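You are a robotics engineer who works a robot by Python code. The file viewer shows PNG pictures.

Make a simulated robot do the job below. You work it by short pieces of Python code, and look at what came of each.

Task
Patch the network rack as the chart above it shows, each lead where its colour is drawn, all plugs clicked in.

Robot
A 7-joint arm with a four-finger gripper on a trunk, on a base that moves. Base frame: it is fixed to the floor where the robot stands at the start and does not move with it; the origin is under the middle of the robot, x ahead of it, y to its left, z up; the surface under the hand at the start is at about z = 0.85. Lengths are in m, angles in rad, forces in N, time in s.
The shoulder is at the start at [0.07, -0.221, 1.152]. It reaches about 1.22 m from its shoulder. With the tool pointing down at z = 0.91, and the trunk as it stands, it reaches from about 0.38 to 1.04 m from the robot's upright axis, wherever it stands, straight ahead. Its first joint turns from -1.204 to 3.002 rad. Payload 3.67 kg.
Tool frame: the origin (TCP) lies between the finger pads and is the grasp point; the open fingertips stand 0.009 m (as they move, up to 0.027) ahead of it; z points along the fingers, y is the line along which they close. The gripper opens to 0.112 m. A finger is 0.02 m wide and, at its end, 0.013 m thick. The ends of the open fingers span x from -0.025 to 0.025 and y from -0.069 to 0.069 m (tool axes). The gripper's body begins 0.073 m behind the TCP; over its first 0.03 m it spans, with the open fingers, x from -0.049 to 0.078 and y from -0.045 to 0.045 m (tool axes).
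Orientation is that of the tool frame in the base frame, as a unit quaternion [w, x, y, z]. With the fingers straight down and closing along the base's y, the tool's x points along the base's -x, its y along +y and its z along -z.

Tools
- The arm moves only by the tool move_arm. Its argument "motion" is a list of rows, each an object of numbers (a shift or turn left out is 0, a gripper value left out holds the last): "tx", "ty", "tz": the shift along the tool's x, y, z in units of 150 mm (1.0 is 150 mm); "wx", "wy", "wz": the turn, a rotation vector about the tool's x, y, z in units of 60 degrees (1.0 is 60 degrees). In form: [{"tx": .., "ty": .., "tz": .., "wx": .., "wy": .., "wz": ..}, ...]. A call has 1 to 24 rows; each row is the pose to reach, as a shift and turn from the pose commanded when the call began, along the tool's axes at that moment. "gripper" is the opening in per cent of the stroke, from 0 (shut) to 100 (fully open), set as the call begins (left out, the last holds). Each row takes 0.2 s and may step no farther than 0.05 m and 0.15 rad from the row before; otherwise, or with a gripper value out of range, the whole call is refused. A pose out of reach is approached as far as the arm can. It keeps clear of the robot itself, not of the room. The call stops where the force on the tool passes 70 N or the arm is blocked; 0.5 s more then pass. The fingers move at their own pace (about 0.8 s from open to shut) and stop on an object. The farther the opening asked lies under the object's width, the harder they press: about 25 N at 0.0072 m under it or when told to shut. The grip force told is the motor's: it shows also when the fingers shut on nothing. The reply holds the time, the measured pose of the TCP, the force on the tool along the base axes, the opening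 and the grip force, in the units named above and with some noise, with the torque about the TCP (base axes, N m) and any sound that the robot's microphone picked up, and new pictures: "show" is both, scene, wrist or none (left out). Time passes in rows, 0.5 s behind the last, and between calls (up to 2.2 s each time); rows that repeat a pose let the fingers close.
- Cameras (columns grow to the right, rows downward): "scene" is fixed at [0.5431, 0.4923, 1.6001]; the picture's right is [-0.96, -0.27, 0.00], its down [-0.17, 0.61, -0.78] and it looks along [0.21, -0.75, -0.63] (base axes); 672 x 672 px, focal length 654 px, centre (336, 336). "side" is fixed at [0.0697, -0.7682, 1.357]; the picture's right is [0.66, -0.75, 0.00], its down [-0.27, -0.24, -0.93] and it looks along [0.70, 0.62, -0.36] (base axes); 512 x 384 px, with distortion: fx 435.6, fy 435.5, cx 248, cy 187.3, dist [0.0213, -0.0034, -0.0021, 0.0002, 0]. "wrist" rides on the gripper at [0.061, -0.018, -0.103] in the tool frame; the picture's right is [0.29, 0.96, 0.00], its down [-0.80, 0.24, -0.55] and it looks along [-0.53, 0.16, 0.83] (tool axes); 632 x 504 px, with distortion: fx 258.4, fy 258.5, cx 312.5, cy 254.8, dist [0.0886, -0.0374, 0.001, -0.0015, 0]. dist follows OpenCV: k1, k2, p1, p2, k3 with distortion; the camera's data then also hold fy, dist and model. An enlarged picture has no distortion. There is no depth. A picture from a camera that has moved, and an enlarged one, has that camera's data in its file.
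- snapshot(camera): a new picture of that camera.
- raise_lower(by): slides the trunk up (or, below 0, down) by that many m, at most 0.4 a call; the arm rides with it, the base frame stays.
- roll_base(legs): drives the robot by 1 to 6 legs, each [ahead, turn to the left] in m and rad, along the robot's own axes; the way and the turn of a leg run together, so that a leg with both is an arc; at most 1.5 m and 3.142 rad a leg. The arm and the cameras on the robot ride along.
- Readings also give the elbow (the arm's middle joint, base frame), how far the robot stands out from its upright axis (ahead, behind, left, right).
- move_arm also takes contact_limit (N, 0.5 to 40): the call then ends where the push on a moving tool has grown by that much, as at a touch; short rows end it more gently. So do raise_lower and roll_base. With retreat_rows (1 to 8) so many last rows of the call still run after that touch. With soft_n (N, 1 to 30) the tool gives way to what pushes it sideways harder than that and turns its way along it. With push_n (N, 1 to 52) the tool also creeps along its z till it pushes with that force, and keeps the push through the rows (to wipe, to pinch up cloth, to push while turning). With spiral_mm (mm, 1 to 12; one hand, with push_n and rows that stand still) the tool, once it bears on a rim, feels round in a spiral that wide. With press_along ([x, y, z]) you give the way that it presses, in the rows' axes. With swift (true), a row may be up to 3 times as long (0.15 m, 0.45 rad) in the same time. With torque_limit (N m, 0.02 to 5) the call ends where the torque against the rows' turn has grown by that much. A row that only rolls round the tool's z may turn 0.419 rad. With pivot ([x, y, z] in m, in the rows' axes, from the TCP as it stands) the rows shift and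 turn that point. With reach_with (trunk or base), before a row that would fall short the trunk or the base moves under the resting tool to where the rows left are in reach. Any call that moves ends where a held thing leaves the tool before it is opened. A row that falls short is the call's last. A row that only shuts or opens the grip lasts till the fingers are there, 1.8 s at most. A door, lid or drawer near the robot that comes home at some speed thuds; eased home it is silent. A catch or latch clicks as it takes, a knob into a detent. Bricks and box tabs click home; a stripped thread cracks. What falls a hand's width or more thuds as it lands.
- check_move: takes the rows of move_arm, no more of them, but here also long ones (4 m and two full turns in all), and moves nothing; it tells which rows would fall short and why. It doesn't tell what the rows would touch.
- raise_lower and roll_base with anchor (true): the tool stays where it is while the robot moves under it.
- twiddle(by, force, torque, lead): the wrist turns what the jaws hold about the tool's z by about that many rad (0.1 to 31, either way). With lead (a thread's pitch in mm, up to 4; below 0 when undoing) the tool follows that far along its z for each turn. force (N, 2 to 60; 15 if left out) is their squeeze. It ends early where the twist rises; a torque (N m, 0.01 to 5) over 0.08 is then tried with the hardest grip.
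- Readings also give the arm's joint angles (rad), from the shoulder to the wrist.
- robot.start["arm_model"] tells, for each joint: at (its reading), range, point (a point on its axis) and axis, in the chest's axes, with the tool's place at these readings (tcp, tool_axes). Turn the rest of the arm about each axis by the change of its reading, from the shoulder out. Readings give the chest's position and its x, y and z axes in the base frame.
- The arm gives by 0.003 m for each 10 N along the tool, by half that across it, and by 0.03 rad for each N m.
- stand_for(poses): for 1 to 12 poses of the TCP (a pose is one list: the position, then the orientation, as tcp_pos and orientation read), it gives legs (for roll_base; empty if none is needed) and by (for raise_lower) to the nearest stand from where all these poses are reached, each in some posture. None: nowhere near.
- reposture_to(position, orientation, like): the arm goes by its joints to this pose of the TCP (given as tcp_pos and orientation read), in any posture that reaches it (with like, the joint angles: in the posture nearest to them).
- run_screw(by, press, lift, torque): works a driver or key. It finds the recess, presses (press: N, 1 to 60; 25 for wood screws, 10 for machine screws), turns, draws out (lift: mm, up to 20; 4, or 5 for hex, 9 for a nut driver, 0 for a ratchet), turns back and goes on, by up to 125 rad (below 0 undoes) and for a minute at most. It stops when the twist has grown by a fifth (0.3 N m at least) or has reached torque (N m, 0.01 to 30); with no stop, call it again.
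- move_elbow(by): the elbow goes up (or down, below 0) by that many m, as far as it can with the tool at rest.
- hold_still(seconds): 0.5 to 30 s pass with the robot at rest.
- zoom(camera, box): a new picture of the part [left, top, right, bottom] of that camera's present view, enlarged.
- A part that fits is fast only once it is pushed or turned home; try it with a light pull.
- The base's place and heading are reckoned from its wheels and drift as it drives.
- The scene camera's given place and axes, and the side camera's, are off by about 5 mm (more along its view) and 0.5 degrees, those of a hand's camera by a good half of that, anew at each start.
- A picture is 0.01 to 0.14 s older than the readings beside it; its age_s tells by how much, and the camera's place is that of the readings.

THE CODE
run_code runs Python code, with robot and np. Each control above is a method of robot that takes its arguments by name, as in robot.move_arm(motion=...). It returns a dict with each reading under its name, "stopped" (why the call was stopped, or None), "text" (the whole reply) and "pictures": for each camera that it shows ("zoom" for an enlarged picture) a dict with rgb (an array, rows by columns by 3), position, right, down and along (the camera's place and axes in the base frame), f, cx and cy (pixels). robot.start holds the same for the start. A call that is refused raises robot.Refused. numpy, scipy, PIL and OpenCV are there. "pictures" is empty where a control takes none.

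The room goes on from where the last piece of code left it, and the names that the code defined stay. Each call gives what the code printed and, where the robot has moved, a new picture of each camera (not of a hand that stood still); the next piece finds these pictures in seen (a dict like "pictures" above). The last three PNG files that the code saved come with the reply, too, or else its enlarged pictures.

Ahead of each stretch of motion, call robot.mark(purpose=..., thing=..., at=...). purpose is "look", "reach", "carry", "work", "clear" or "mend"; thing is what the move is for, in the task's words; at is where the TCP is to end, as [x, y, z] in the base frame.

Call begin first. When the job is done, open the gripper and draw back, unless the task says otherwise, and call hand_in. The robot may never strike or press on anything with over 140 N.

Request:
begin()

```text
The code runs in /workdir/runs/start0.
time: 0.0
tcp_pos: [0.6454, -0.3495, 1.2107]
orientation: [0.0, 0.0, 1.0, -0.001]
ft_force: [-0.3, 0.2, -0.4]
wrist_torque: [0.0, 0.01, -0.01]
opening: 0.1121
grasp_force: 0.0
joint angles: [2.911, 0.072, -0.197, 1.873, -0.028, -1.028, -0.194]
elbow: [0.2249, -0.2664, 1.6502]
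trunk travel left (down, up): [-0.6, 0.24]
robot x, y, heading: [0.0005, -0.0002, 0.0]
stands out: [0.705, 0.28, 0.3, 0.428]
chest position: [0.0001, -0.0005, 1.152]
chest axes: [[1.0, 0.0, -0.0001], [0.0, 1.0, 0.0003], [0.0001, -0.0003, 1.0]]
at 0 s; pictures: scene, wrist, side
```

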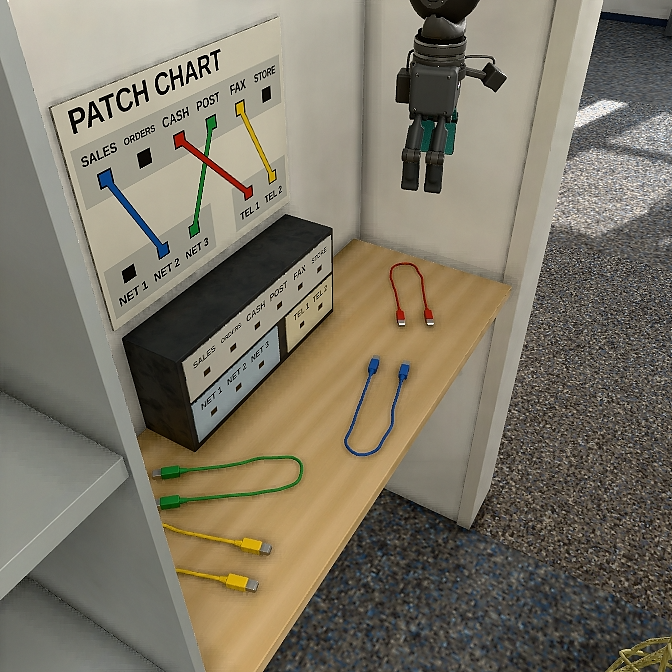

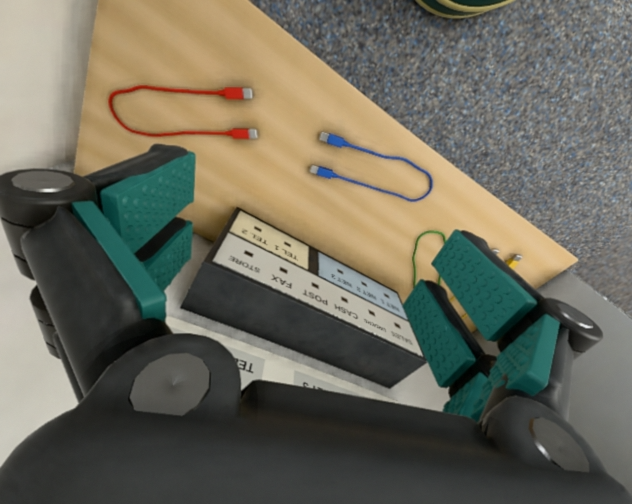

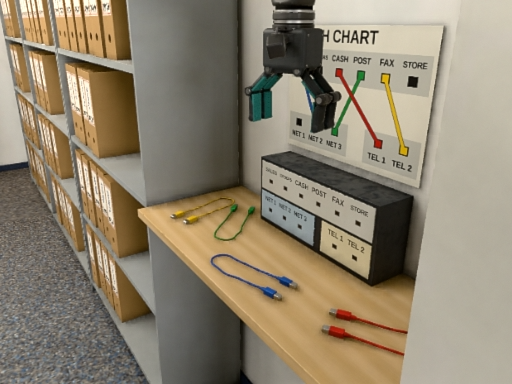

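```python
import json, cv2
from PIL import Image
print(robot.start.keys())
print(robot.start['arm_model'])
for k,v in robot.start['pictures'].items():
    print(k,{a:b for a,b in v.items() if a!='rgb'})
z1=robot.zoom(camera='scene',box=[40,10,360,340])
z2=robot.zoom(camera='scene',box=[170,220,350,460])
z3=robot.zoom(camera='side',box=[245,140,425,290])
print({a:b for a,b in z3['pictures']['zoom'].items() if a!='rgb'})
print(z3['text'])
```

```text
dict_keys(['stopped', 'text', 'time', 'tcp_pos', 'orientation', 'ft_force', 'wrist_torque', 'opening', 'grasp_force', 'joint angles', 'elbow', 'trunk travel left (down, up)', 'robot x, y, heading', 'stands out', 'chest position', 'chest axes', 'pictures', 'arm_model'])
{'at': [2.91069, 0.07138, -0.19687, 1.87309, -0.0274, -1.02817, -0.19408], 'range': [[-1.15192, 2.96706], [-0.40143, 2.56563], [-2.56563, 2.56563], [0.03491, 2.51327], [-2.86234, 2.86234], [-2.00713, 2.00713], [-3.00197, 3.00197]], 'point': [[0.0698, -0.1358, 0.0001], [0.0698, -0.2211, 0.0002], [0.1054, -0.2322, 0.1517], [0.2233, -0.2652, 0.4964], [0.3707, -0.2952, 0.4484], [0.645, -0.3491, 0.2799], [0.645, -0.3491, 0.2249]], 'axis': [[0.0, -1.0, 0.0003], [0.9735, -0.0001, -0.2287], [0.2281, -0.071, 0.971], [0.2065, 0.9782, 0.0231], [0.8404, -0.1652, -0.5162], [-0.1927, -0.9813, 0.0004], [0.0001, -0.0004, -1.0]], 'slides': [False, False, False, False, False, False, False], 'tcp': [0.645, -0.3492, 0.0584], 'tool_axes': [[-1.0, -0.0001, -0.0001], [-0.0001, 1.0, -0.0004], [0.0001, -0.0004, -1.0]]}
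scene {'position': array([0.5431, 0.4923, 1.6001]), 'right': array([-0.9625, -0.2713,  0.    ]), 'down': array([-0.1713,  0.6078, -0.7754]), 'along': array([ 0.2103, -0.7463, -0.6315]), 'f': 654.4, 'cx': 336.0, 'cy': 336.0, 'age_s': 0.015}
wrist {'position': array([ 0.5835, -0.3692,  1.3136]), 'right': array([-0.2882,  0.9576,  0.0019]), 'down': array([0.7965, 0.2386, 0.5557]), 'along': array([ 0.5316,  0.1617, -0.8314]), 'f': 258.4, 'cx': 312.5, 'cy': 254.8, 'fy': 258.5, 'dist': array([ 0.0886, -0.0374,  0.001 , -0.0015,  0.    ]), 'model': 'radial', 'age_s': 0.022}
side {'position': array([ 0.0697, -0.7682,  1.357 ]), 'right': array([ 0.6641, -0.7477,  0.    ]), 'down': array([-0.2675, -0.2376, -0.9338]), 'along': array([ 0.6982,  0.6201, -0.3578]), 'f': 435.6, 'cx': 248.0, 'cy': 187.3, 'fy': 435.5, 'dist': array([ 0.0213, -0.0034, -0.0021,  0.0002,  0.    ]), 'model': 'radial', 'age_s': 0.032}
{'position': array([ 0.0697, -0.7682,  1.357 ]), 'right': array([ 0.6641, -0.7477,  0.    ]), 'down': array([-0.2675, -0.2376, -0.9338]), 'along': array([ 0.6982,  0.6201, -0.3578]), 'f': 1114.7, 'cx': 34.0, 'cy': 120.9, 'age_s': 0.032}
2.56 times; it has an f, cx and cy of its own
at 0 s; pictures: 002_zoom.png, 003_zoom.png, 004_zoom.png
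```

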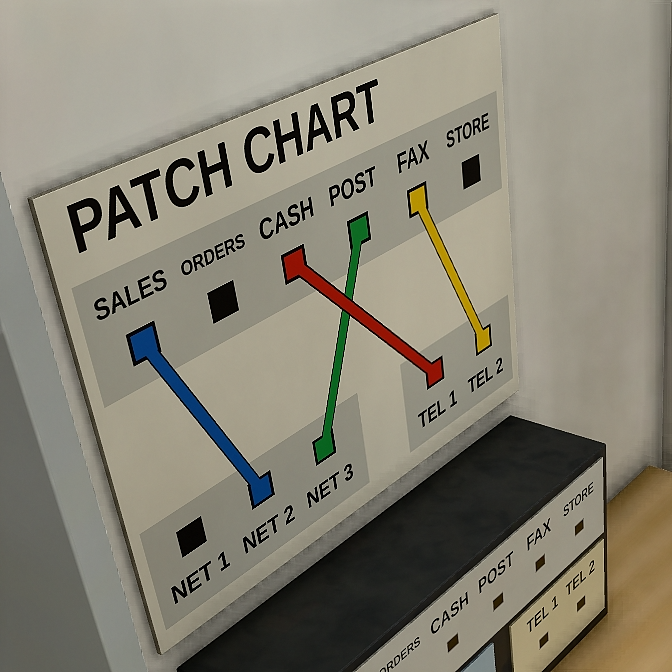

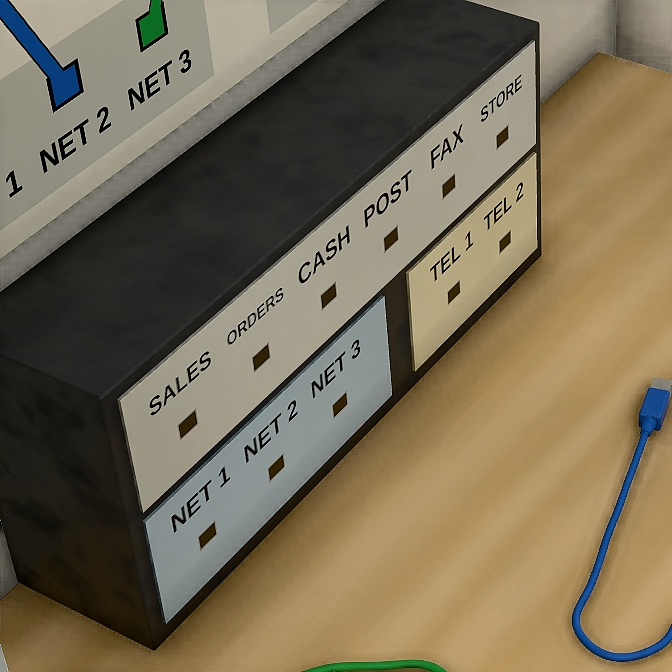

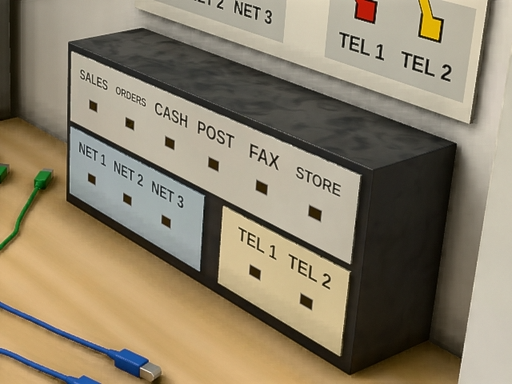

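```python
Z={}
def zoom(cam,box,name=None):
    r=robot.zoom(camera=cam,box=box)
    p=r['pictures']['zoom']
    if name: Z[name]=p
    return p
zoom('scene',[350,290,460,400],'s_rb')
zoom('scene',[140,440,290,600],'s_gy')
zoom('side',[255,265,365,345],'d_rb')
```

```text
at 0 s; pictures: 005_zoom.png, 006_zoom.png, 007_zoom.png
```

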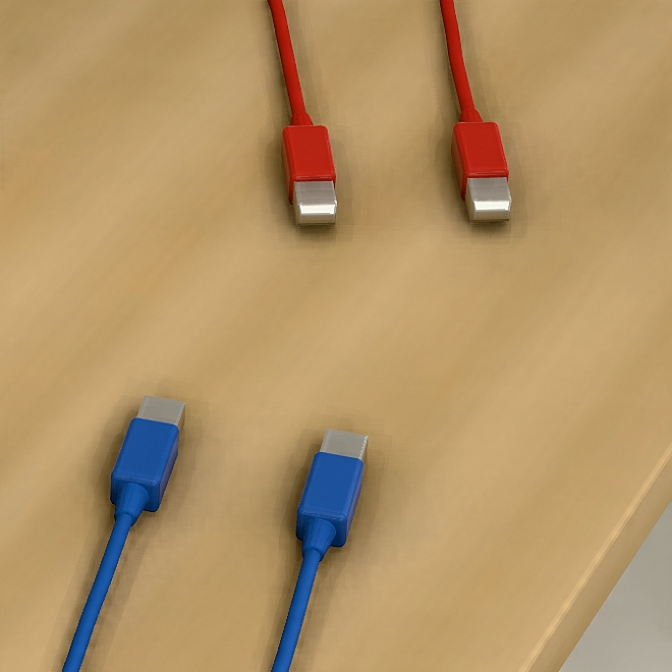

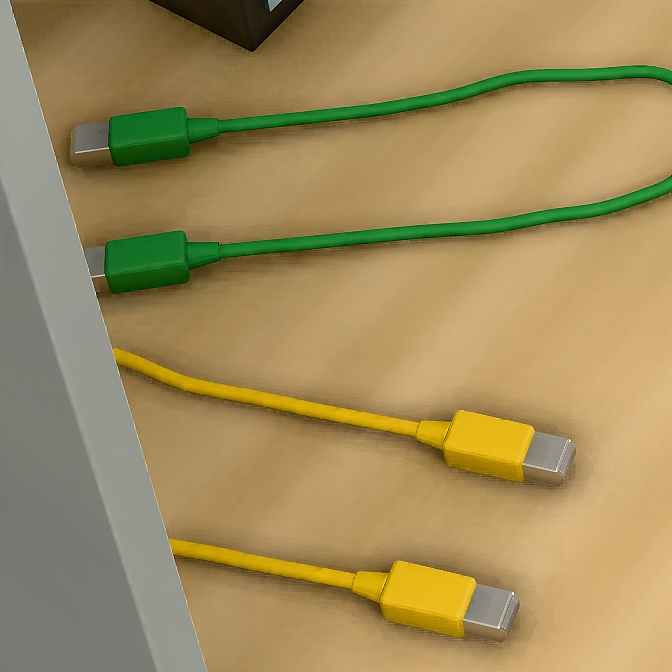

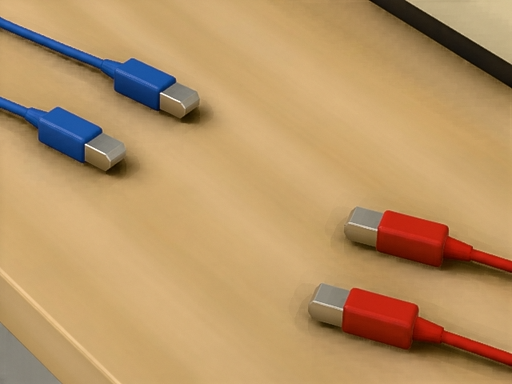

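```python
zoom('wrist',[200,70,360,198],'w_rb')
zoom('side',[160,185,270,250],'d_gy')
zoom('wrist',[190,195,440,395],'w_rack')
```

```text
at 0 s; pictures: 008_zoom.png, 009_zoom.png, 010_zoom.png
```

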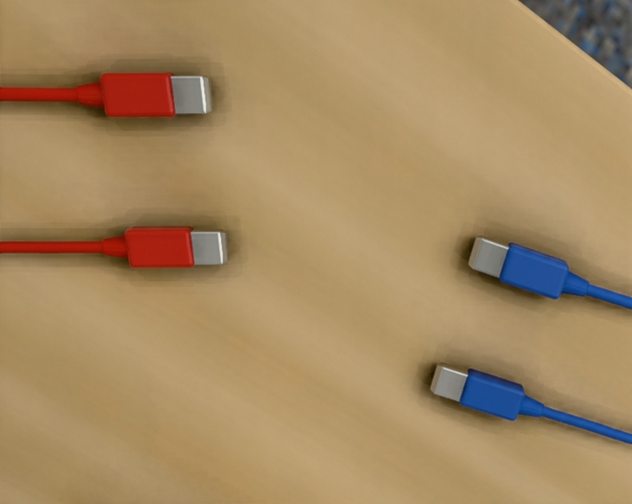

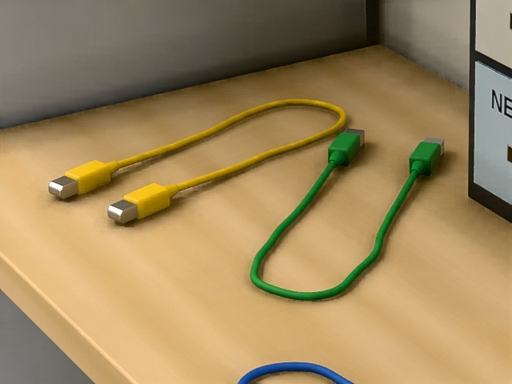

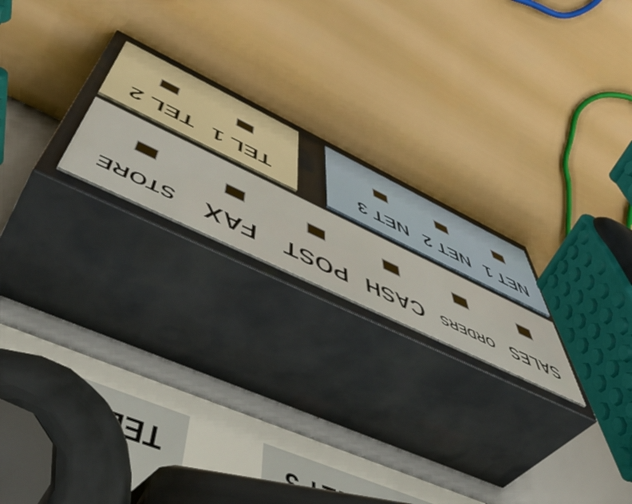

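```python
from scipy.spatial.transform import Rotation as Rot
from scipy.optimize import least_squares
def ray(p,u,v):
    if 'dist' in p and p.get('dist') is not None:
        K=np.array([[p['f'],0,p['cx']],[0,p.get('fy',p['f']),p['cy']],[0,0,1]])
        x,y=cv2.undistortPoints(np.array([[[u,v]]],float),K,np.array(p['dist'],float))[0,0]
    else:
        x=(u-p['cx'])/p['f']; y=(v-p['cy'])/p.get('fy',p['f'])
    d=x*np.array(p['right'])+y*np.array(p['down'])+np.array(p['along'])
    return np.array(p['position'],float),d/np.linalg.norm(d)
def proj(p,X):
    X=np.atleast_2d(X)-p['position']
    c=np.stack([X@p['right'],X@p['down'],X@p['along']],1)
    x=c[:,0]/c[:,2];y=c[:,1]/c[:,2]
    if 'dist' in p and p.get('dist') is not None:
        k1,k2,p1,p2,k3=p['dist'];r2=x*x+y*y;f=1+k1*r2+k2*r2**2+k3*r2**3
        x,y=x*f+2*p1*x*y+p2*(r2+2*x*x),y*f+p1*(r2+2*y*y)+2*p2*x*y
    return np.stack([x*p['f']+p['cx'],y*p.get('fy',p['f'])+p['cy']],1)
def tri(*rays):
    A=np.zeros((3,3));b=np.zeros(3)
    for o,d in rays:
        M=np.eye(3)-np.outer(d,d);A+=M;b+=M@o
    X=np.linalg.solve(A,b)
    return X,[float(np.linalg.norm((np.eye(3)-np.outer(d,d))@(X-o))) for o,d in rays]
def onz(r,z):
    o,d=r;return o+d*(z-o[2])/d[2]
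np.set_printoptions(precision=4,suppress=True,linewidth=160)
zoom('scene',[180,320,292,432],'s_r1')
zoom('scene',[245,235,357,347],'s_r2')
zoom('side',[255,160,341,224],'d_r1')
```

```text
at 0 s; pictures: 011_zoom.png, 012_zoom.png, 013_zoom.png
```

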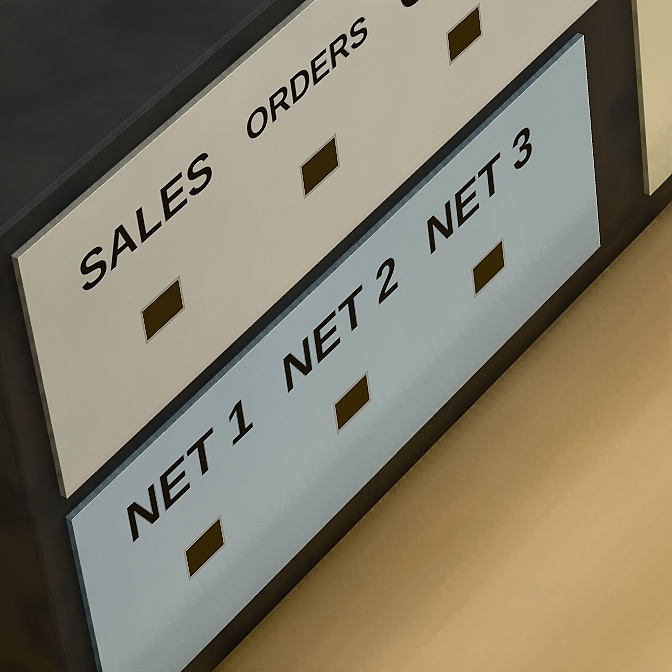

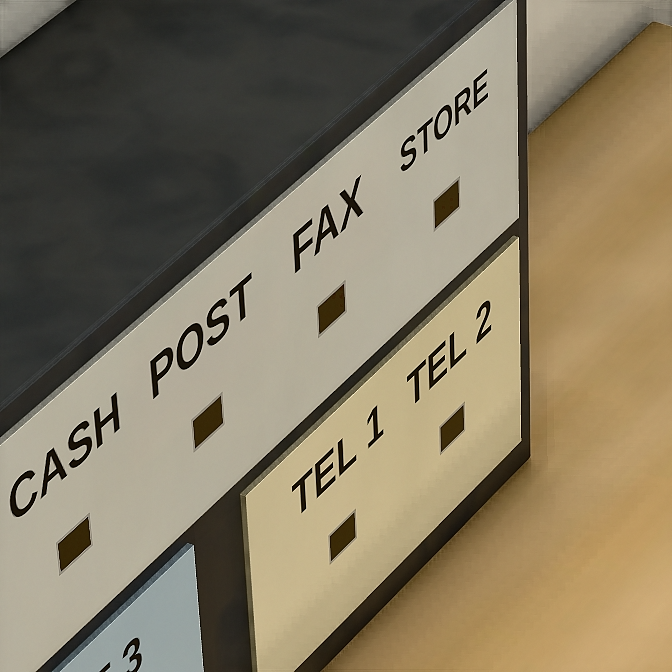

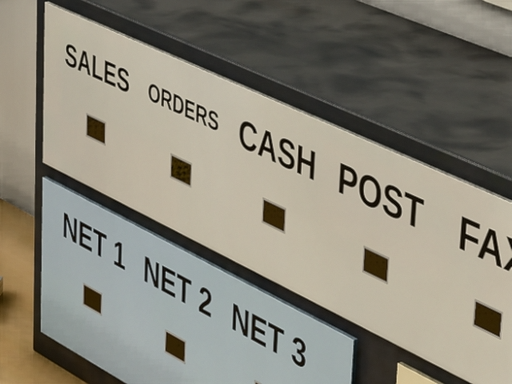

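```python
zoom('side',[305,190,415,285],'d_r2')
zoom('wrist',[205,200,335,304],'w_r1')
zoom('wrist',[305,245,435,349],'w_r2')
for k in ['s_r1','s_r2','d_r1','d_r2','w_r1','w_r2']: print(k,Z[k]['f'],Z[k]['cx'],Z[k]['cy'],Z[k]['rgb'].shape)
```

```text
s_r1 3926.5 936.0 96.0 (672, 672, 3)
s_r2 3926.5 546.0 606.0 (672, 672, 3)
d_r1 2595.6 -41.9 163.9 (384, 512, 3)
d_r2 1760.6 -195.6 -11.1 (384, 512, 3)
w_r1 1259.1 518.9 265.7 (504, 632, 3)
w_r2 1267.4 38.6 47.7 (504, 632, 3)
at 0 s; pictures: 014_zoom.png, 015_zoom.png, 016_zoom.png
```

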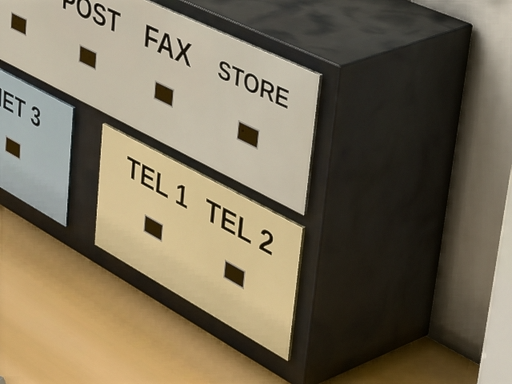

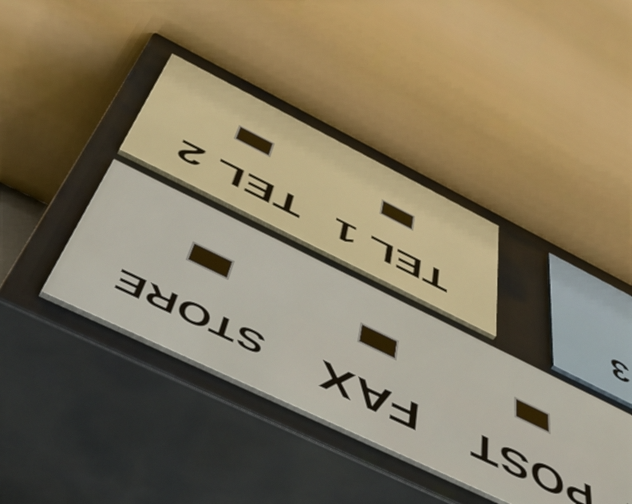

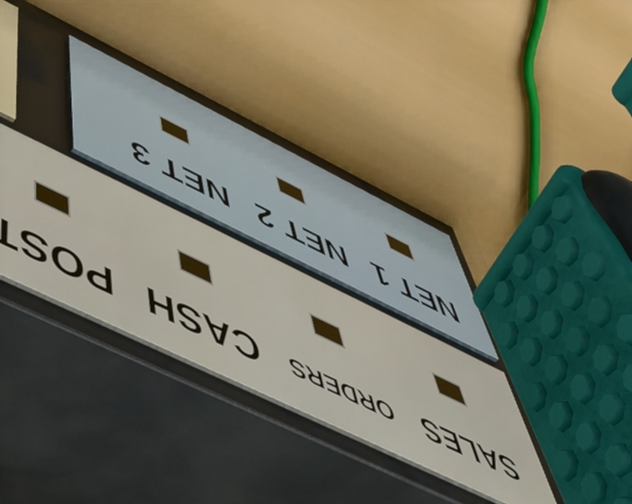

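```python
from scipy import ndimage as ndi
def blob(p,u,v,r=30):
    im=p['rgb'].astype(float)
    g=im[...,2]
    u0,v0=max(0,int(u-r)),max(0,int(v-r))
    sub=g[v0:int(v+r),u0:int(u+r)]
    dark=np.median(g[int(v)-2:int(v)+3,int(u)-2:int(u)+3]);bright=np.median(sub)
    m=sub<(dark+bright)/2
    lab,n=ndi.label(m);l=lab[int(v)-v0,int(u)-u0]
    mm=ndi.binary_fill_holes(lab==l)
    yy,xx=np.nonzero(mm)
    return xx.mean()+u0,yy.mean()+v0,mm.sum()
obs={'s_r1':dict(SALES=(163,310),ORDERS=(320,166),CASH=(464,33),NET1=(205,547),NET2=(352,402),NET3=(488,268)),
's_r2':dict(CASH=(74,543),POST=(208,422),FAX=(331,309),STORE=(446,203),TEL1=(342,536),TEL2=(452,428)),
'd_r1':dict(SALES=(96,129),ORDERS=(181,170),CASH=(274,215),POST=(376,264),FAX=(487,318),NET1=(92,299),NET2=(175,346)),
'd_r2':dict(CASH=(19,23),POST=(88,57),FAX=(164,94),STORE=(248,134),NET3=(13,148),TEL1=(153,228),TEL2=(234,274)),
'w_r1':dict(STORE=(210,260),FAX=(378,340),POST=(532,414),TEL2=(254,140),TEL1=(397,214)),
'w_r2':dict(POST=(52,197),CASH=(195,266),ORDERS=(327,330),SALES=(450,389),NET3=(174,130),NET2=(290,189),NET1=(399,246))}
O={}
for k,d in obs.items():
    for n,(u,v) in d.items():
        b=blob(Z[k],u,v,30)
        O.setdefault(n,[]).append((k,b[0],b[1]))
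for n,l in O.items():
    X,e=tri(*[ray(Z[k],u,v) for k,u,v in l])
    print(n,X,np.round(np.array(e)*1000,1),[k for k,_,_ in l])
```

```text
SALES [ 0.9006 -0.1115  0.9771] [4.9 8.5 5.8] ['s_r1', 'd_r1', 'w_r2']
ORDERS [ 0.8852 -0.1693  0.9771] [5.3 8.3 5.4] ['s_r1', 'd_r1', 'w_r2']
CASH [ 0.8695 -0.2285  0.9761] [5.9 5.9 7.3 7.2 6.4] ['s_r1', 's_r2', 'd_r1', 'd_r2', 'w_r2']
NET1 [ 0.9004 -0.112   0.897 ] [5.2 8.6 6.1] ['s_r1', 'd_r1', 'w_r2']
NET2 [ 0.8849 -0.1699  0.8968] [5.6 8.3 5.7] ['s_r1', 'd_r1', 'w_r2']
NET3 [ 0.8694 -0.2278  0.8968] [6.  8.1 5.2] ['s_r1', 'd_r2', 'w_r2']
POST [ 0.8553 -0.2842  0.9747] [8.3 6.5 6.2 4.2 4.3] ['s_r2', 'd_r1', 'd_r2', 'w_r1', 'w_r2']
FAX [ 0.8388 -0.3436  0.9742] [8.6 5.5 5.3 5. ] ['s_r2', 'd_r1', 'd_r2', 'w_r1']
STORE [ 0.8234 -0.402   0.9765] [6.9 7.4 3.2] ['s_r2', 'd_r2', 'w_r1']
TEL1 [ 0.8384 -0.344   0.8966] [6.7 7.6 4.2] ['s_r2', 'd_r2', 'w_r1']
TEL2 [ 0.8229 -0.4023  0.8965] [7.1 7.4 3.7] ['s_r2', 'd_r2', 'w_r1']
at 0 s; pictures: none, as the robot has not moved
```

```python
zoom('scene',[380,10,520,150],'s_g1')
zoom('scene',[375,95,487,207],'s_g2')
zoom('side',[205,0,385,135],'d_g1')
```

```text
at 0 s; pictures: 017_zoom.png, 018_zoom.png, 019_zoom.png
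```

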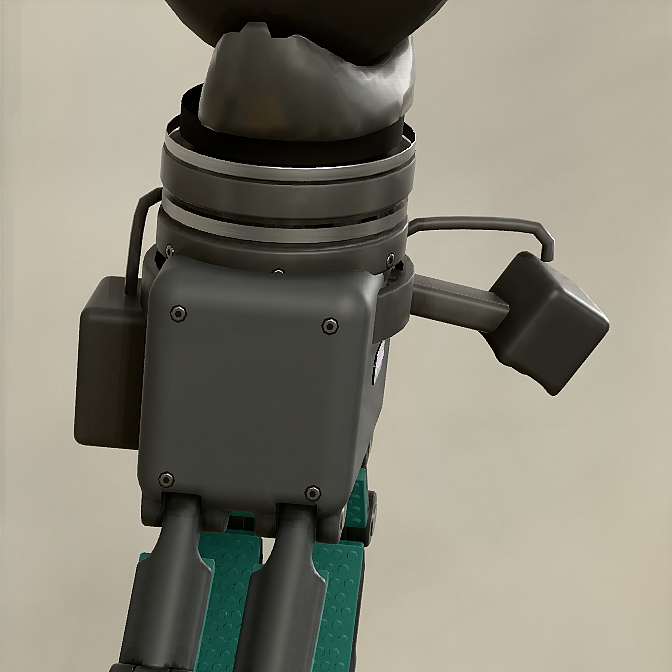

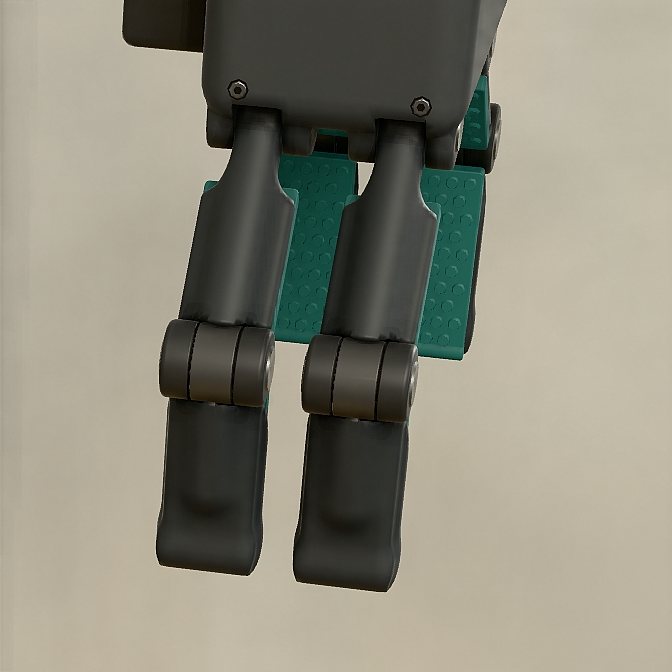

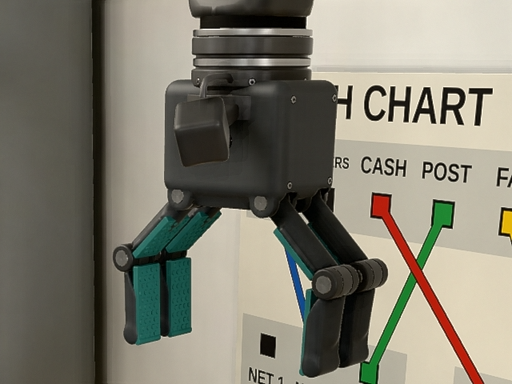

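```python
def crop(p,box,s=4,name='crop.png',pts=None,grid=True):
    im=Image.fromarray(p['rgb']).crop(box).resize(((box[2]-box[0])*s,(box[3]-box[1])*s),Image.BICUBIC)
    a=np.array(im)
    if pts is not None:
        for u,v in pts:
            cv2.circle(a,(int(round((u+.5-box[0])*s-.5)),int(round((v+.5-box[1])*s-.5))),2,(255,0,255),-1)
    Image.fromarray(a).save(name);return a
zoom('scene',[390,303,440,333],'s_red')
zoom('wrist',[215,80,290,140],'w_red')
zoom('side',[312,300,372,345],'d_red')
for k in ['s_red','w_red','d_red']: print(k,Z[k]['f'],Z[k]['cx'],Z[k]['cy'],Z[k]['rgb'].shape)
```

```text
s_red 8795.4 -725.8 577.9 (672, 672, 3)
w_red 2225.5 818.1 1464.9 (504, 632, 3)
d_red 3718.4 -544.9 -961.1 (384, 512, 3)
at 0 s; pictures: 020_zoom.png, 021_zoom.png, 022_zoom.png
```

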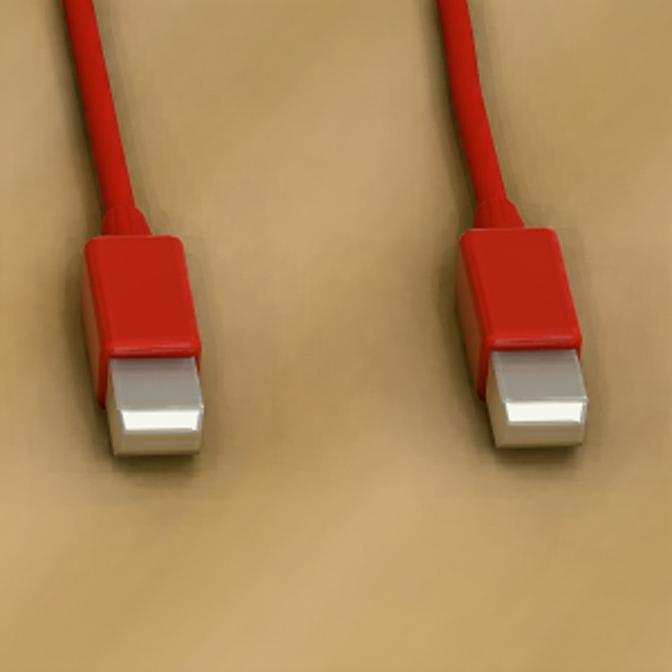

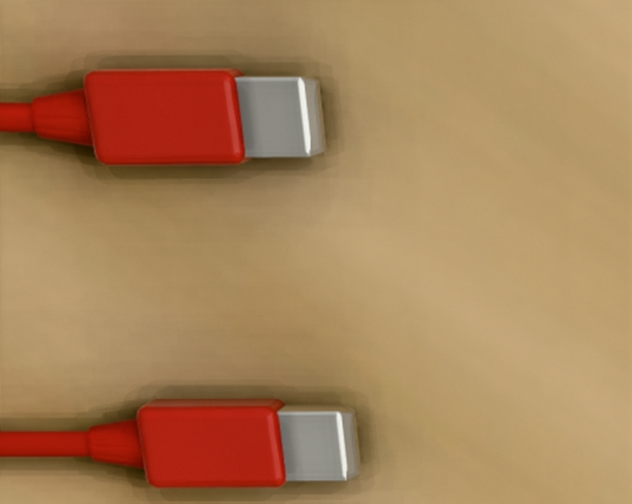

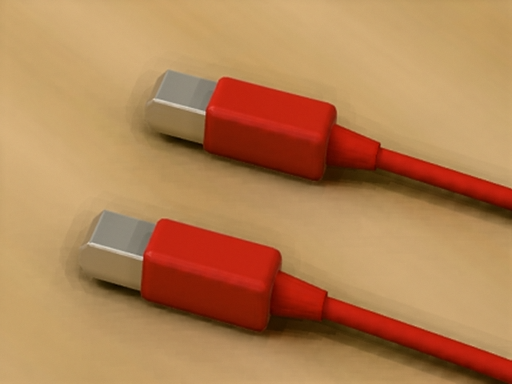

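```python
def q2R(q): return Rot.from_quat([q[1],q[2],q[3],q[0]]).as_matrix()
def R2q(R):
    x,y,z,w=Rot.from_matrix(R).as_quat();return [w,x,y,z]
CAM={'s':'scene','d':'side','w':'wrist'}
for k,p in Z.items(): p['cam']=CAM[k[0]]
def corr(p,c):
    # correction in camera's own axes: shift c[:3], turn c[3:]
    R=np.stack([p['right'],p['down'],p['along']],1)
    U,_,Vt=np.linalg.svd(R);R=U@Vt
    R2=R@Rot.from_rotvec(c[3:]).as_matrix()
    q=dict(p);q['position']=p['position']+R@c[:3];q['right'],q['down'],q['along']=R2.T
    return q
SOCK=dict(SALES=(0,1),ORDERS=(1,1),CASH=(2,1),POST=(3,1),FAX=(4,1),STORE=(5,1),NET1=(0,0),NET2=(1,0),NET3=(2,0),TEL1=(4,0),TEL2=(5,0))
def sock(n,rk):
    x,y,z,yaw,pit,row=rk
    i,j=SOCK[n]
    rt=np.array([np.sin(yaw),-np.cos(yaw),0])
    return np.array([x,y,z])+rt*(i-2.5)*pit+np.array([0,0,j*row])
PT={'rA_nl':[('s_red',118,406),('w_red',346,480),('d_red',168,70)],
    'rA_nr':[('s_red',203,403),('w_red',340,413),('d_red',153,99)],
    'rB_nl':[('s_red',502,399),('w_red',309,156),('d_red',103,211)],
    'rB_nr':[('s_red',587,396),('w_red',301,77),('d_red',86,243)],
    'pan_tr':[('w_r1',43,292),('d_r2',319,73)],
    'pan_br':[('w_r1',114,160),('d_r2',305,215),('s_r2',518,219)],
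    'tel_br':[('w_r1',171,54),('d_r2',289,360),('s_r2',521,441)],
    'tel_tl':[('w_r1',496,333),('d_r2',103,124),('s_r2',246,495)],
    'pan_tl':[('s_r1',18,259),('d_r1',45,2)],
    'pan_bl':[('s_r1',65,498),('d_r1',43,163)],
    }
names=list(PT)
def unpack(x):
    return dict(scene=x[0:6],side=x[6:12],wrist=x[12:18]),x[18:24],x[24:].reshape(-1,3)
def res(x):
    C,rk,P=unpack(x);r=[]
    cz={k:corr(p,C[p['cam']]) for k,p in Z.items()}
    for n,l in O.items():
        for k,u,v in l: r+=list((proj(cz[k],sock(n,rk))[0]-[u,v])/0.6)
    for n,X in zip(names,P):
        for k,u,v in PT[n]: r+=list((proj(cz[k],X)[0]-[u,v])/2.0)
    for c,s in (('scene',1),('side',1),('wrist',.55)):
        r+=list(C[c][:3]/(np.array([.004,.004,.007])*s))+list(C[c][3:]/(0.007*s))
    return np.array(r)
x0=np.r_[np.zeros(18),[0.862,-0.257,0.897,-0.26,0.06,0.08],np.concatenate([tri(*[ray(Z[k],u,v) for k,u,v in PT[n]])[0] for n in names])]
s=least_squares(res,x0,x_scale=0.01)
C,rk,P=unpack(s.x);print(C,rk,np.degrees(rk[3]),s.cost,len(s.fun))
for n,X in zip(names,P):print(n,X)
cov=np.linalg.inv(s.jac.T@s.jac);print(np.sqrt(np.diag(cov))[:24])
print(np.round(s.fun,1))
```

```text
{'scene': array([ 0.0006,  0.0001, -0.0046, -0.006 ,  0.0014,  0.0082]), 'side': array([ 0.0008, -0.004 ,  0.0021,  0.0061, -0.001 ,  0.001 ]), 'wrist': array([-0.0004, -0.0011,  0.0025,  0.0027, -0.0001, -0.0008])} [ 0.8603 -0.2545  0.8994 -0.2668  0.06    0.08  ] -15.288144904573427 7.96442063045931 148
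rA_nl [ 0.6825 -0.431   0.8648]
rA_nr [ 0.6714 -0.4341  0.8651]
rB_nl [ 0.6327 -0.4462  0.8646]
rB_nr [ 0.6216 -0.4494  0.865 ]
pan_tr [ 0.8106 -0.4373  1.0269]
pan_br [ 0.8109 -0.4378  0.951 ]
tel_br [ 0.8108 -0.4381  0.8684]
tel_tl [ 0.8484 -0.2982  0.9442]
pan_tl [ 0.9106 -0.0715  1.026 ]
pan_bl [ 0.9112 -0.0715  0.9511]
[0.003  0.0027 0.0052 0.0017 0.0021 0.002  0.0026 0.0025 0.0045 0.0017 0.0024 0.0019 0.0019 0.0019 0.0028 0.0018 0.0018 0.0022 0.0027 0.0022 0.0035 0.0025
 0.0003 0.0005]
[-0.1  0.1 -0.5 -0.1 -0.3  0.  -0.1  0.  -0.1  0.1 -0.2 -0.  -0.1 -0.1 -0.1 -0.1 -0.3 -0.2  0.   0.1 -0.2 -0.1  0.2  0.4  0.2 -0.1 -0.1  0.1  0.1 -0.2  0.1
 -0.2  0.3  0.3  0.2 -0.3  0.3  0.3  0.  -0.  -0.  -0.1 -0.1 -0.3  0.1  0.7  0.3  0.1  0.1 -0.2  0.1 -0.2  0.2 -0.6  0.2  0.4 -0.1 -0.1 -0.3  0.2  0.2  0.1
  0.5 -0.1  0.3 -0.1  0.4  0.5  0.3  0.1 -0.  -0.1  0.4  0.4  0.4  0.  -0.1  0.2 -0.5 -0.1 -0.4 -0.2 -0.   0.5 -0.8 -0.2 -0.2 -0.6 -0.1  0.1 -0.1 -0.1 -0.1
 -0.1  0.2  0.2 -0.   0.1  0.3 -0.2 -0.2  0.2 -0.4  0.2 -0.  -0.4 -0.5  0.3 -0.5 -0.5  0.2 -0.2 -0.3  0.4 -0.3 -0.5 -0.4  0.8 -0.3  0.1  0.4  0.4 -0.1 -0.2
 -0.3  0.4  0.1  0.1  0.2 -0.2  0.2  0.  -0.7 -0.9  0.2  1.2  0.2 -1.   0.3  0.9 -0.1  0.1 -0.2 -0.5  0.7  0.7 -0.  -0.2]
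at 0 s; pictures: none, as the robot has not moved
```

```python
def cc(p): return corr(p,C[p['cam']])
def boxpts(x0,x1,w,h,r=0.0):
    if r==0: return np.array([[x,y,z] for x in (x0,x1) for y in (-w/2,w/2) for z in (-h/2,h/2)])
    c=np.array([[x,y,z] for x in (x0+r,x1-r) for y in (-w/2+r,w/2-r) for z in (-h/2+r,h/2-r)])
    d=np.array([[a,b,e] for a in(-1,0,1) for b in(-1,0,1) for e in(-1,0,1) if (a,b,e)!=(0,0,0)],float);d/=np.linalg.norm(d,axis=1)[:,None]
    return (c[:,None]+r*d[None]).reshape(-1,3)
def ring(x,r): 
    a=np.linspace(0,2*np.pi,16,endpoint=False);return np.stack([np.full(16,x),r*np.cos(a),r*np.sin(a)],1)
DIM=dict(L=.024,W=.014,H=.012,Ln=.012,wn=.0117,hn=.0095,Lb=.009,r1=.004,r2=.0028)
def parts(D):
    body=boxpts(-D['L'],0,D['W'],D['H'],0.0012)
    nose=np.r_[boxpts(0,D['Ln']-.0018,D['wn'],D['hn']),boxpts(0,D['Ln'],D['wn']-.003,D['hn']-.003)]
    boot=np.r_[ring(-D['L'],D['r1']),ring(-D['L']-D['Lb'],D['r2'])]
    return body,nose,boot
from scipy.spatial import ConvexHull
def sdf(uv,G):
    h=ConvexHull(uv);return (G@h.equations[:,:2].T+h.equations[:,2]).max(1)
def colmask(rgb,col):
    a=rgb.astype(float)+8;R,G,B=a[...,0],a[...,1],a[...,2]
    if col=='red': s=(0.5-G/R)/0.25
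    if col=='blue': s=(B-R)/(B+R)/0.3-0.45
    if col=='green': s=(G-R)/(G+R)/0.3-0.55
    if col=='yellow': s=(0.33-B/R)/0.16
    return np.clip(0.5+s*0.8,0,1)
def plugR(yaw,pitch=0,roll=0): return Rot.from_euler('ZYX',[yaw,pitch,roll]).as_matrix()
def rend(p,pos,R,D,G):
    b,n,t=[proj(p,q@R.T+pos) for q in parts(D)]
    sb,sn,st=sdf(b,G),sdf(n,G),sdf(t,G)
    front=(p['position']-pos)@R[:,0]>0
    d=np.minimum(sb,st)
    if front: d=np.maximum(d,-sn)
    return d,sn
def prep(p,pos,R,col,D,m=0.003,N=2500):
    uv=proj(p,boxpts(-D['L']-D['Lb']+0.003,0.003,D['W']+2*m,D['H']+2*m)@R.T+pos)
    H,W=p['rgb'].shape[:2]
    u0,v0=np.maximum(uv.min(0),0).astype(int);u1,v1=np.minimum(uv.max(0),[W-1,H-1]).astype(int)
    if u1<=u0 or v1<=v0: return None
    st=max(1,int(np.sqrt((u1-u0)*(v1-v0)/N)))
    G=np.stack(np.meshgrid(np.arange(u0,u1,st),np.arange(v0,v1,st)),-1).reshape(-1,2)
    G=G[sdf(uv,G)<0]
    M=cv2.GaussianBlur(colmask(p['rgb'],col),(0,0),max(0.6,st*0.5))
    return G,M[G[:,1],G[:,0]],max(1.0,st*0.6)
def overlay(p,plugs,D=None,img=None):
    D=D or DIM
    a=(p['rgb'] if img is None else img).copy()
    for pos,R in plugs:
        for q,c in zip(parts(D),[(255,255,255),(255,0,255),(0,255,255)]):
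            uv=proj(p,q@R.T+pos);h=uv[ConvexHull(uv).vertices]
            cv2.polylines(a,[np.round(h*16).astype(np.int32)],True,c,1,cv2.LINE_AA,4)
    return a
def sig(d,s): return 1/(1+np.exp(np.clip(d/s*1.7,-30,30)))
views=[cc(Z[k]) for k in ['s_red','w_red','d_red']]
yaw0=np.radians(105)
x=np.array([0.6797,-0.4425,0.860,yaw0,0.630,-0.4575,0.860,yaw0,.024,.014,.012,.009,.004,.0028])
for it in range(3):
    def D_(x): return dict(DIM,L=x[8],W=x[9],H=x[10],Lb=.009,r1=x[12],r2=x[13])
    pre=[[prep(p,x[4*i:4*i+3],plugR(x[4*i+3]),'red',D_(x)) for p in views] for i in range(2)]
    def f(x):
        r=[]
        for i in range(2):
            for p,(G,M,s_) in zip(views,pre[i]):
                r.append(sig(rend(p,x[4*i:4*i+3],plugR(x[4*i+3]),D_(x),G)[0],s_)-M)
        return np.concatenate(r)
    x=least_squares(f,x,x_scale=[.001,.001,.001,.05]*2+[.001]*6,diff_step=None,max_nfev=20).x
    print(x,np.degrees(x[[3,7]]))
pl=[(x[4*i:4*i+3],plugR(x[4*i+3])) for i in range(2)]
for i,p in enumerate(views): Image.fromarray(overlay(p,pl,D_(x))).save(f'o{i}.png')
```

```text
[    0.6802    -0.4431     0.8607     1.8691     0.6305    -0.4583     0.8607     1.8677     0.0259     0.0134     0.0116 -5981.4794     0.0046     0.0034] [107.0901 107.0109]
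[      0.6802      -0.4431       0.8607       1.8686       0.6305      -0.4583       0.8608       1.8688       0.0259       0.0134       0.0116 -358888.7799
       0.0046       0.0033] [107.0629 107.0724]
[      0.6802      -0.4431       0.8607       1.8686       0.6305      -0.4583       0.8608       1.8687       0.0259       0.0134       0.0116 1435555.1197
       0.0046       0.0033] [107.0627 107.0709]
at 0 s; pictures: o0.png, o1.png, o2.png
```

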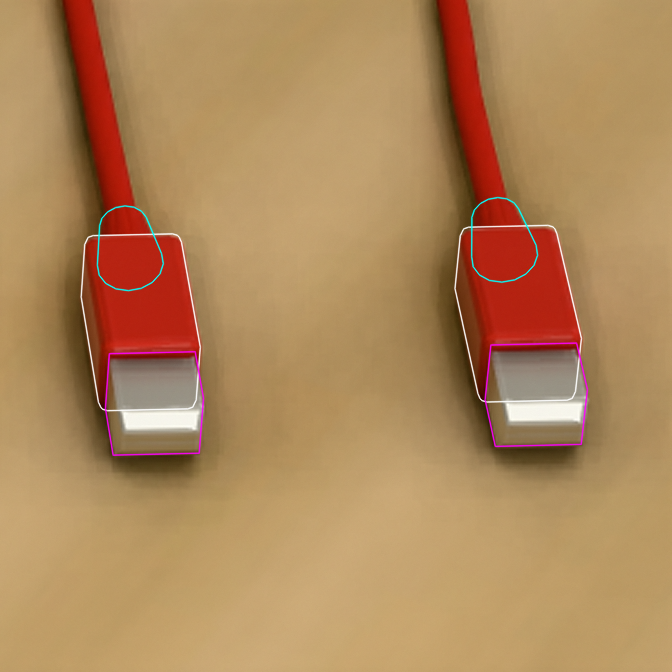

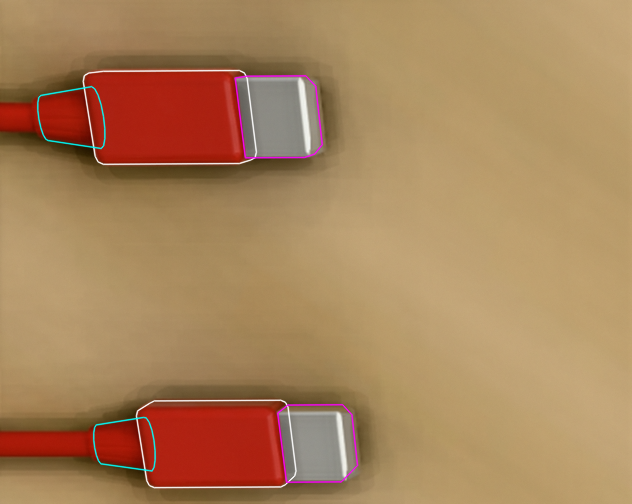

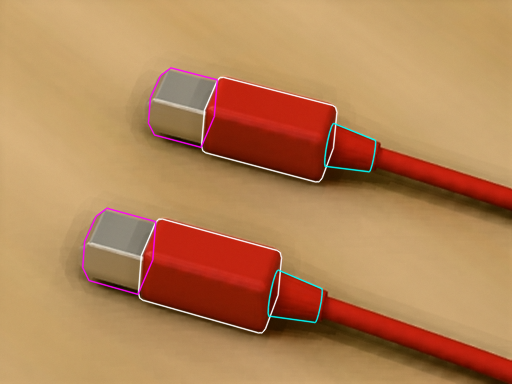

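```python
DIM=dict(L=.0258,W=.0133,H=.0115,Ln=.0125,wn=.0115,hn=.009,Lb=.0098,r1=.0045,r2=.0031)
def fitplug(views,col,pos,ang,free=(0,1,2,3),iters=3,prior=None):
    x=np.r_[pos,ang].astype(float);free=list(free)
    sc=np.array([.001]*3+[.05]*3)
    for it in range(iters):
        pre=[prep(p,x[:3],plugR(*x[3:]),col,DIM,m=0.004 if it==0 else 0.0025) for p in views]
        def f(y):
            z=x.copy();z[free]=x[free]+y*sc[free]
            r=[]
            for p,q in zip(views,pre):
                if q is None: continue
                G,M,s_=q
                r.append(sig(rend(p,z[:3],plugR(*z[3:]),DIM,G)[0],s_*(3 if it==0 else 1))-M)
            return np.concatenate(r)
        s=least_squares(f,np.zeros(len(free)),max_nfev=25,loss='soft_l1',f_scale=0.3)
        x[free]+=s.x*sc[free]
    return x,float(np.sqrt(np.mean(s.fun**2)))
ZT=0.8607
def guess(p,uf,ur,z=ZT+0.004):
    a=onz(ray(p,*uf),z);b=onz(ray(p,*ur),z);d=a-b
    return np.r_[a[:2],ZT],[np.arctan2(d[1],d[0]),0,0]
PL={}
PL['rA']=np.r_[x[:4],0,0];PL['rB']=np.r_[x[4:8],0,0]
for n,col,ks,uf,ur in [('bA','blue',['s_rb','d_rb','w_rb'],(156,422),(136,485)),('bB','blue',['s_rb','d_rb','w_rb'],(339,456),(323,520)),
  ('gA','green',['s_gy','d_gy'],(110,135),(187,125)),('gB','green',['s_gy','d_gy'],(106,255),(187,248)),
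  ('yA','yellow',['s_gy','d_gy'],(528,445),(450,428)),('yB','yellow',['s_gy','d_gy'],(470,597),(388,580))]:
    vs=[cc(Z[k]) for k in ks]
    pos,ang=guess(vs[0],uf,ur)
    PL[n],e=fitplug(vs,col,pos,ang)
    print(n,PL[n][:3],np.degrees(PL[n][3:]),e)
allp=[(v[:3],plugR(*v[3:])) for v in PL.values()]
for i,k in enumerate(['s_gy','d_gy','w_rb']): Image.fromarray(overlay(cc(Z[k]),allp)).save(f'o{i}.png')
S0={k:dict(v,cam=k) for k,v in robot.start['pictures'].items()}
sc_,sd_,wr_=[cc(S0[k]) for k in ('scene','side','wrist')]
TZ=0.855
yawr=rk[3];Fw=np.array([np.cos(yawr),np.sin(yawr),0]);Lf=np.array([-np.sin(yawr),np.cos(yawr),0])
def rf(X): 
    d=np.array(X)-np.r_[rk[:2],0];return np.array([d@Fw,d@Lf,d[2]])
for nm,p,uv in [('back right',sc_,(357,239)),('front right',sc_,(512,286)),('front edge',sc_,(262,671)),('left front',sd_,(139,210)),('left back',sd_,(241,185)),('front edge',sd_,(313,383)),('w front left',wr_,(578,261)),('w right',wr_,(98,2)),('w right',wr_,(76,165))]:
    X=onz(ray(p,*uv),TZ);print(nm,X,rf(X))
for nm,a,b in [('top fr',(332,228),(375,205)),('top fl',(181,363),(262,156)),('top br',(287,214),(414,195)),('top bl',(122,338),(290,151))]:
    X,e=tri(ray(sc_,*a),ray(sd_,*b));print(nm,X,rf(X),e)
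for n,v in PL.items(): print(n,rf(v[:3]),np.degrees(v[3]-yawr))
```

```text
bA [ 0.7016 -0.3242  0.8609] [-90.6267   0.       0.    ] 0.09690695989492037
bB [ 0.6497 -0.3237  0.8609] [-90.4382   0.       0.    ] 0.09746535862741315
gA [ 0.9422 -0.0094  0.8611] [26.3543  0.      0.    ] 0.14324831384332518
gB [0.9197 0.0375 0.8612] [26.3068  0.      0.    ] 0.1298796693719297
yA [0.7638 0.0655 0.8605] [-178.7309    0.        0.    ] 0.2251629402002629
yB [0.7626 0.1174 0.8605] [-178.6954    0.        0.    ] 0.20595618846419592
back right [ 0.8302 -0.7118  0.855 ] [ 0.0915 -0.449   0.855 ]
front right [ 0.4914 -0.6176  0.855 ] [-0.2601 -0.4475  0.855 ]
front edge [0.7104 0.2065 0.855 ] [-0.2661  0.4051  0.855 ]
left front [0.7272 0.2379 0.855 ] [-0.2581  0.4398  0.855 ]
left back [1.0763 0.1579 0.855 ] [0.0997 0.4547 0.855 ]
front edge [ 0.5172 -0.5007  0.855 ] [-0.266 -0.328  0.855]
w front left [0.7306 0.2461 0.855 ] [-0.2571  0.4486  0.855 ]
w right [ 0.5884 -0.6456  0.855 ] [-0.1591 -0.449   0.855 ]
w right [ 0.8154 -0.7061  0.855 ] [ 0.0758 -0.4475  0.855 ]
top fr [ 0.8077 -0.4384  1.0368] [-0.0022 -0.1913  1.0368] [0.0023016920900714812, 0.0023016920900716647]
top fl [ 0.9113 -0.0665  1.0339] [-0.0003  0.1948  1.0339] [0.0030778376395067704, 0.0030778376395068094]
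top br [ 0.9016 -0.4734  1.0353] [ 0.0975 -0.2003  1.0353] [0.0013606140242698331, 0.0013606140242703535]
top bl [ 1.008  -0.0885  1.0339] [0.0987 0.1991 1.0339] [0.0006358403116628956, 0.0006358403116626074]
rA [-0.124  -0.2294  0.8607] 122.35088730265862
rB [-0.1679 -0.2572  0.8608] 122.35903352354163
bA [-0.1346 -0.1091  0.8609] -75.3385831210818
bB [-0.1849 -0.1223  0.8609] -75.15002503697889
gA [0.0144 0.258  0.8611] 41.642489912841434
gB [-0.0197  0.2973  0.8612] 41.594924898770635
yA [-0.1774  0.2832  0.8605] -163.4427732895941
yB [-0.1923  0.333   0.8605] -163.40724560128163
at 0 s; pictures: o0.png, o1.png, o2.png
```

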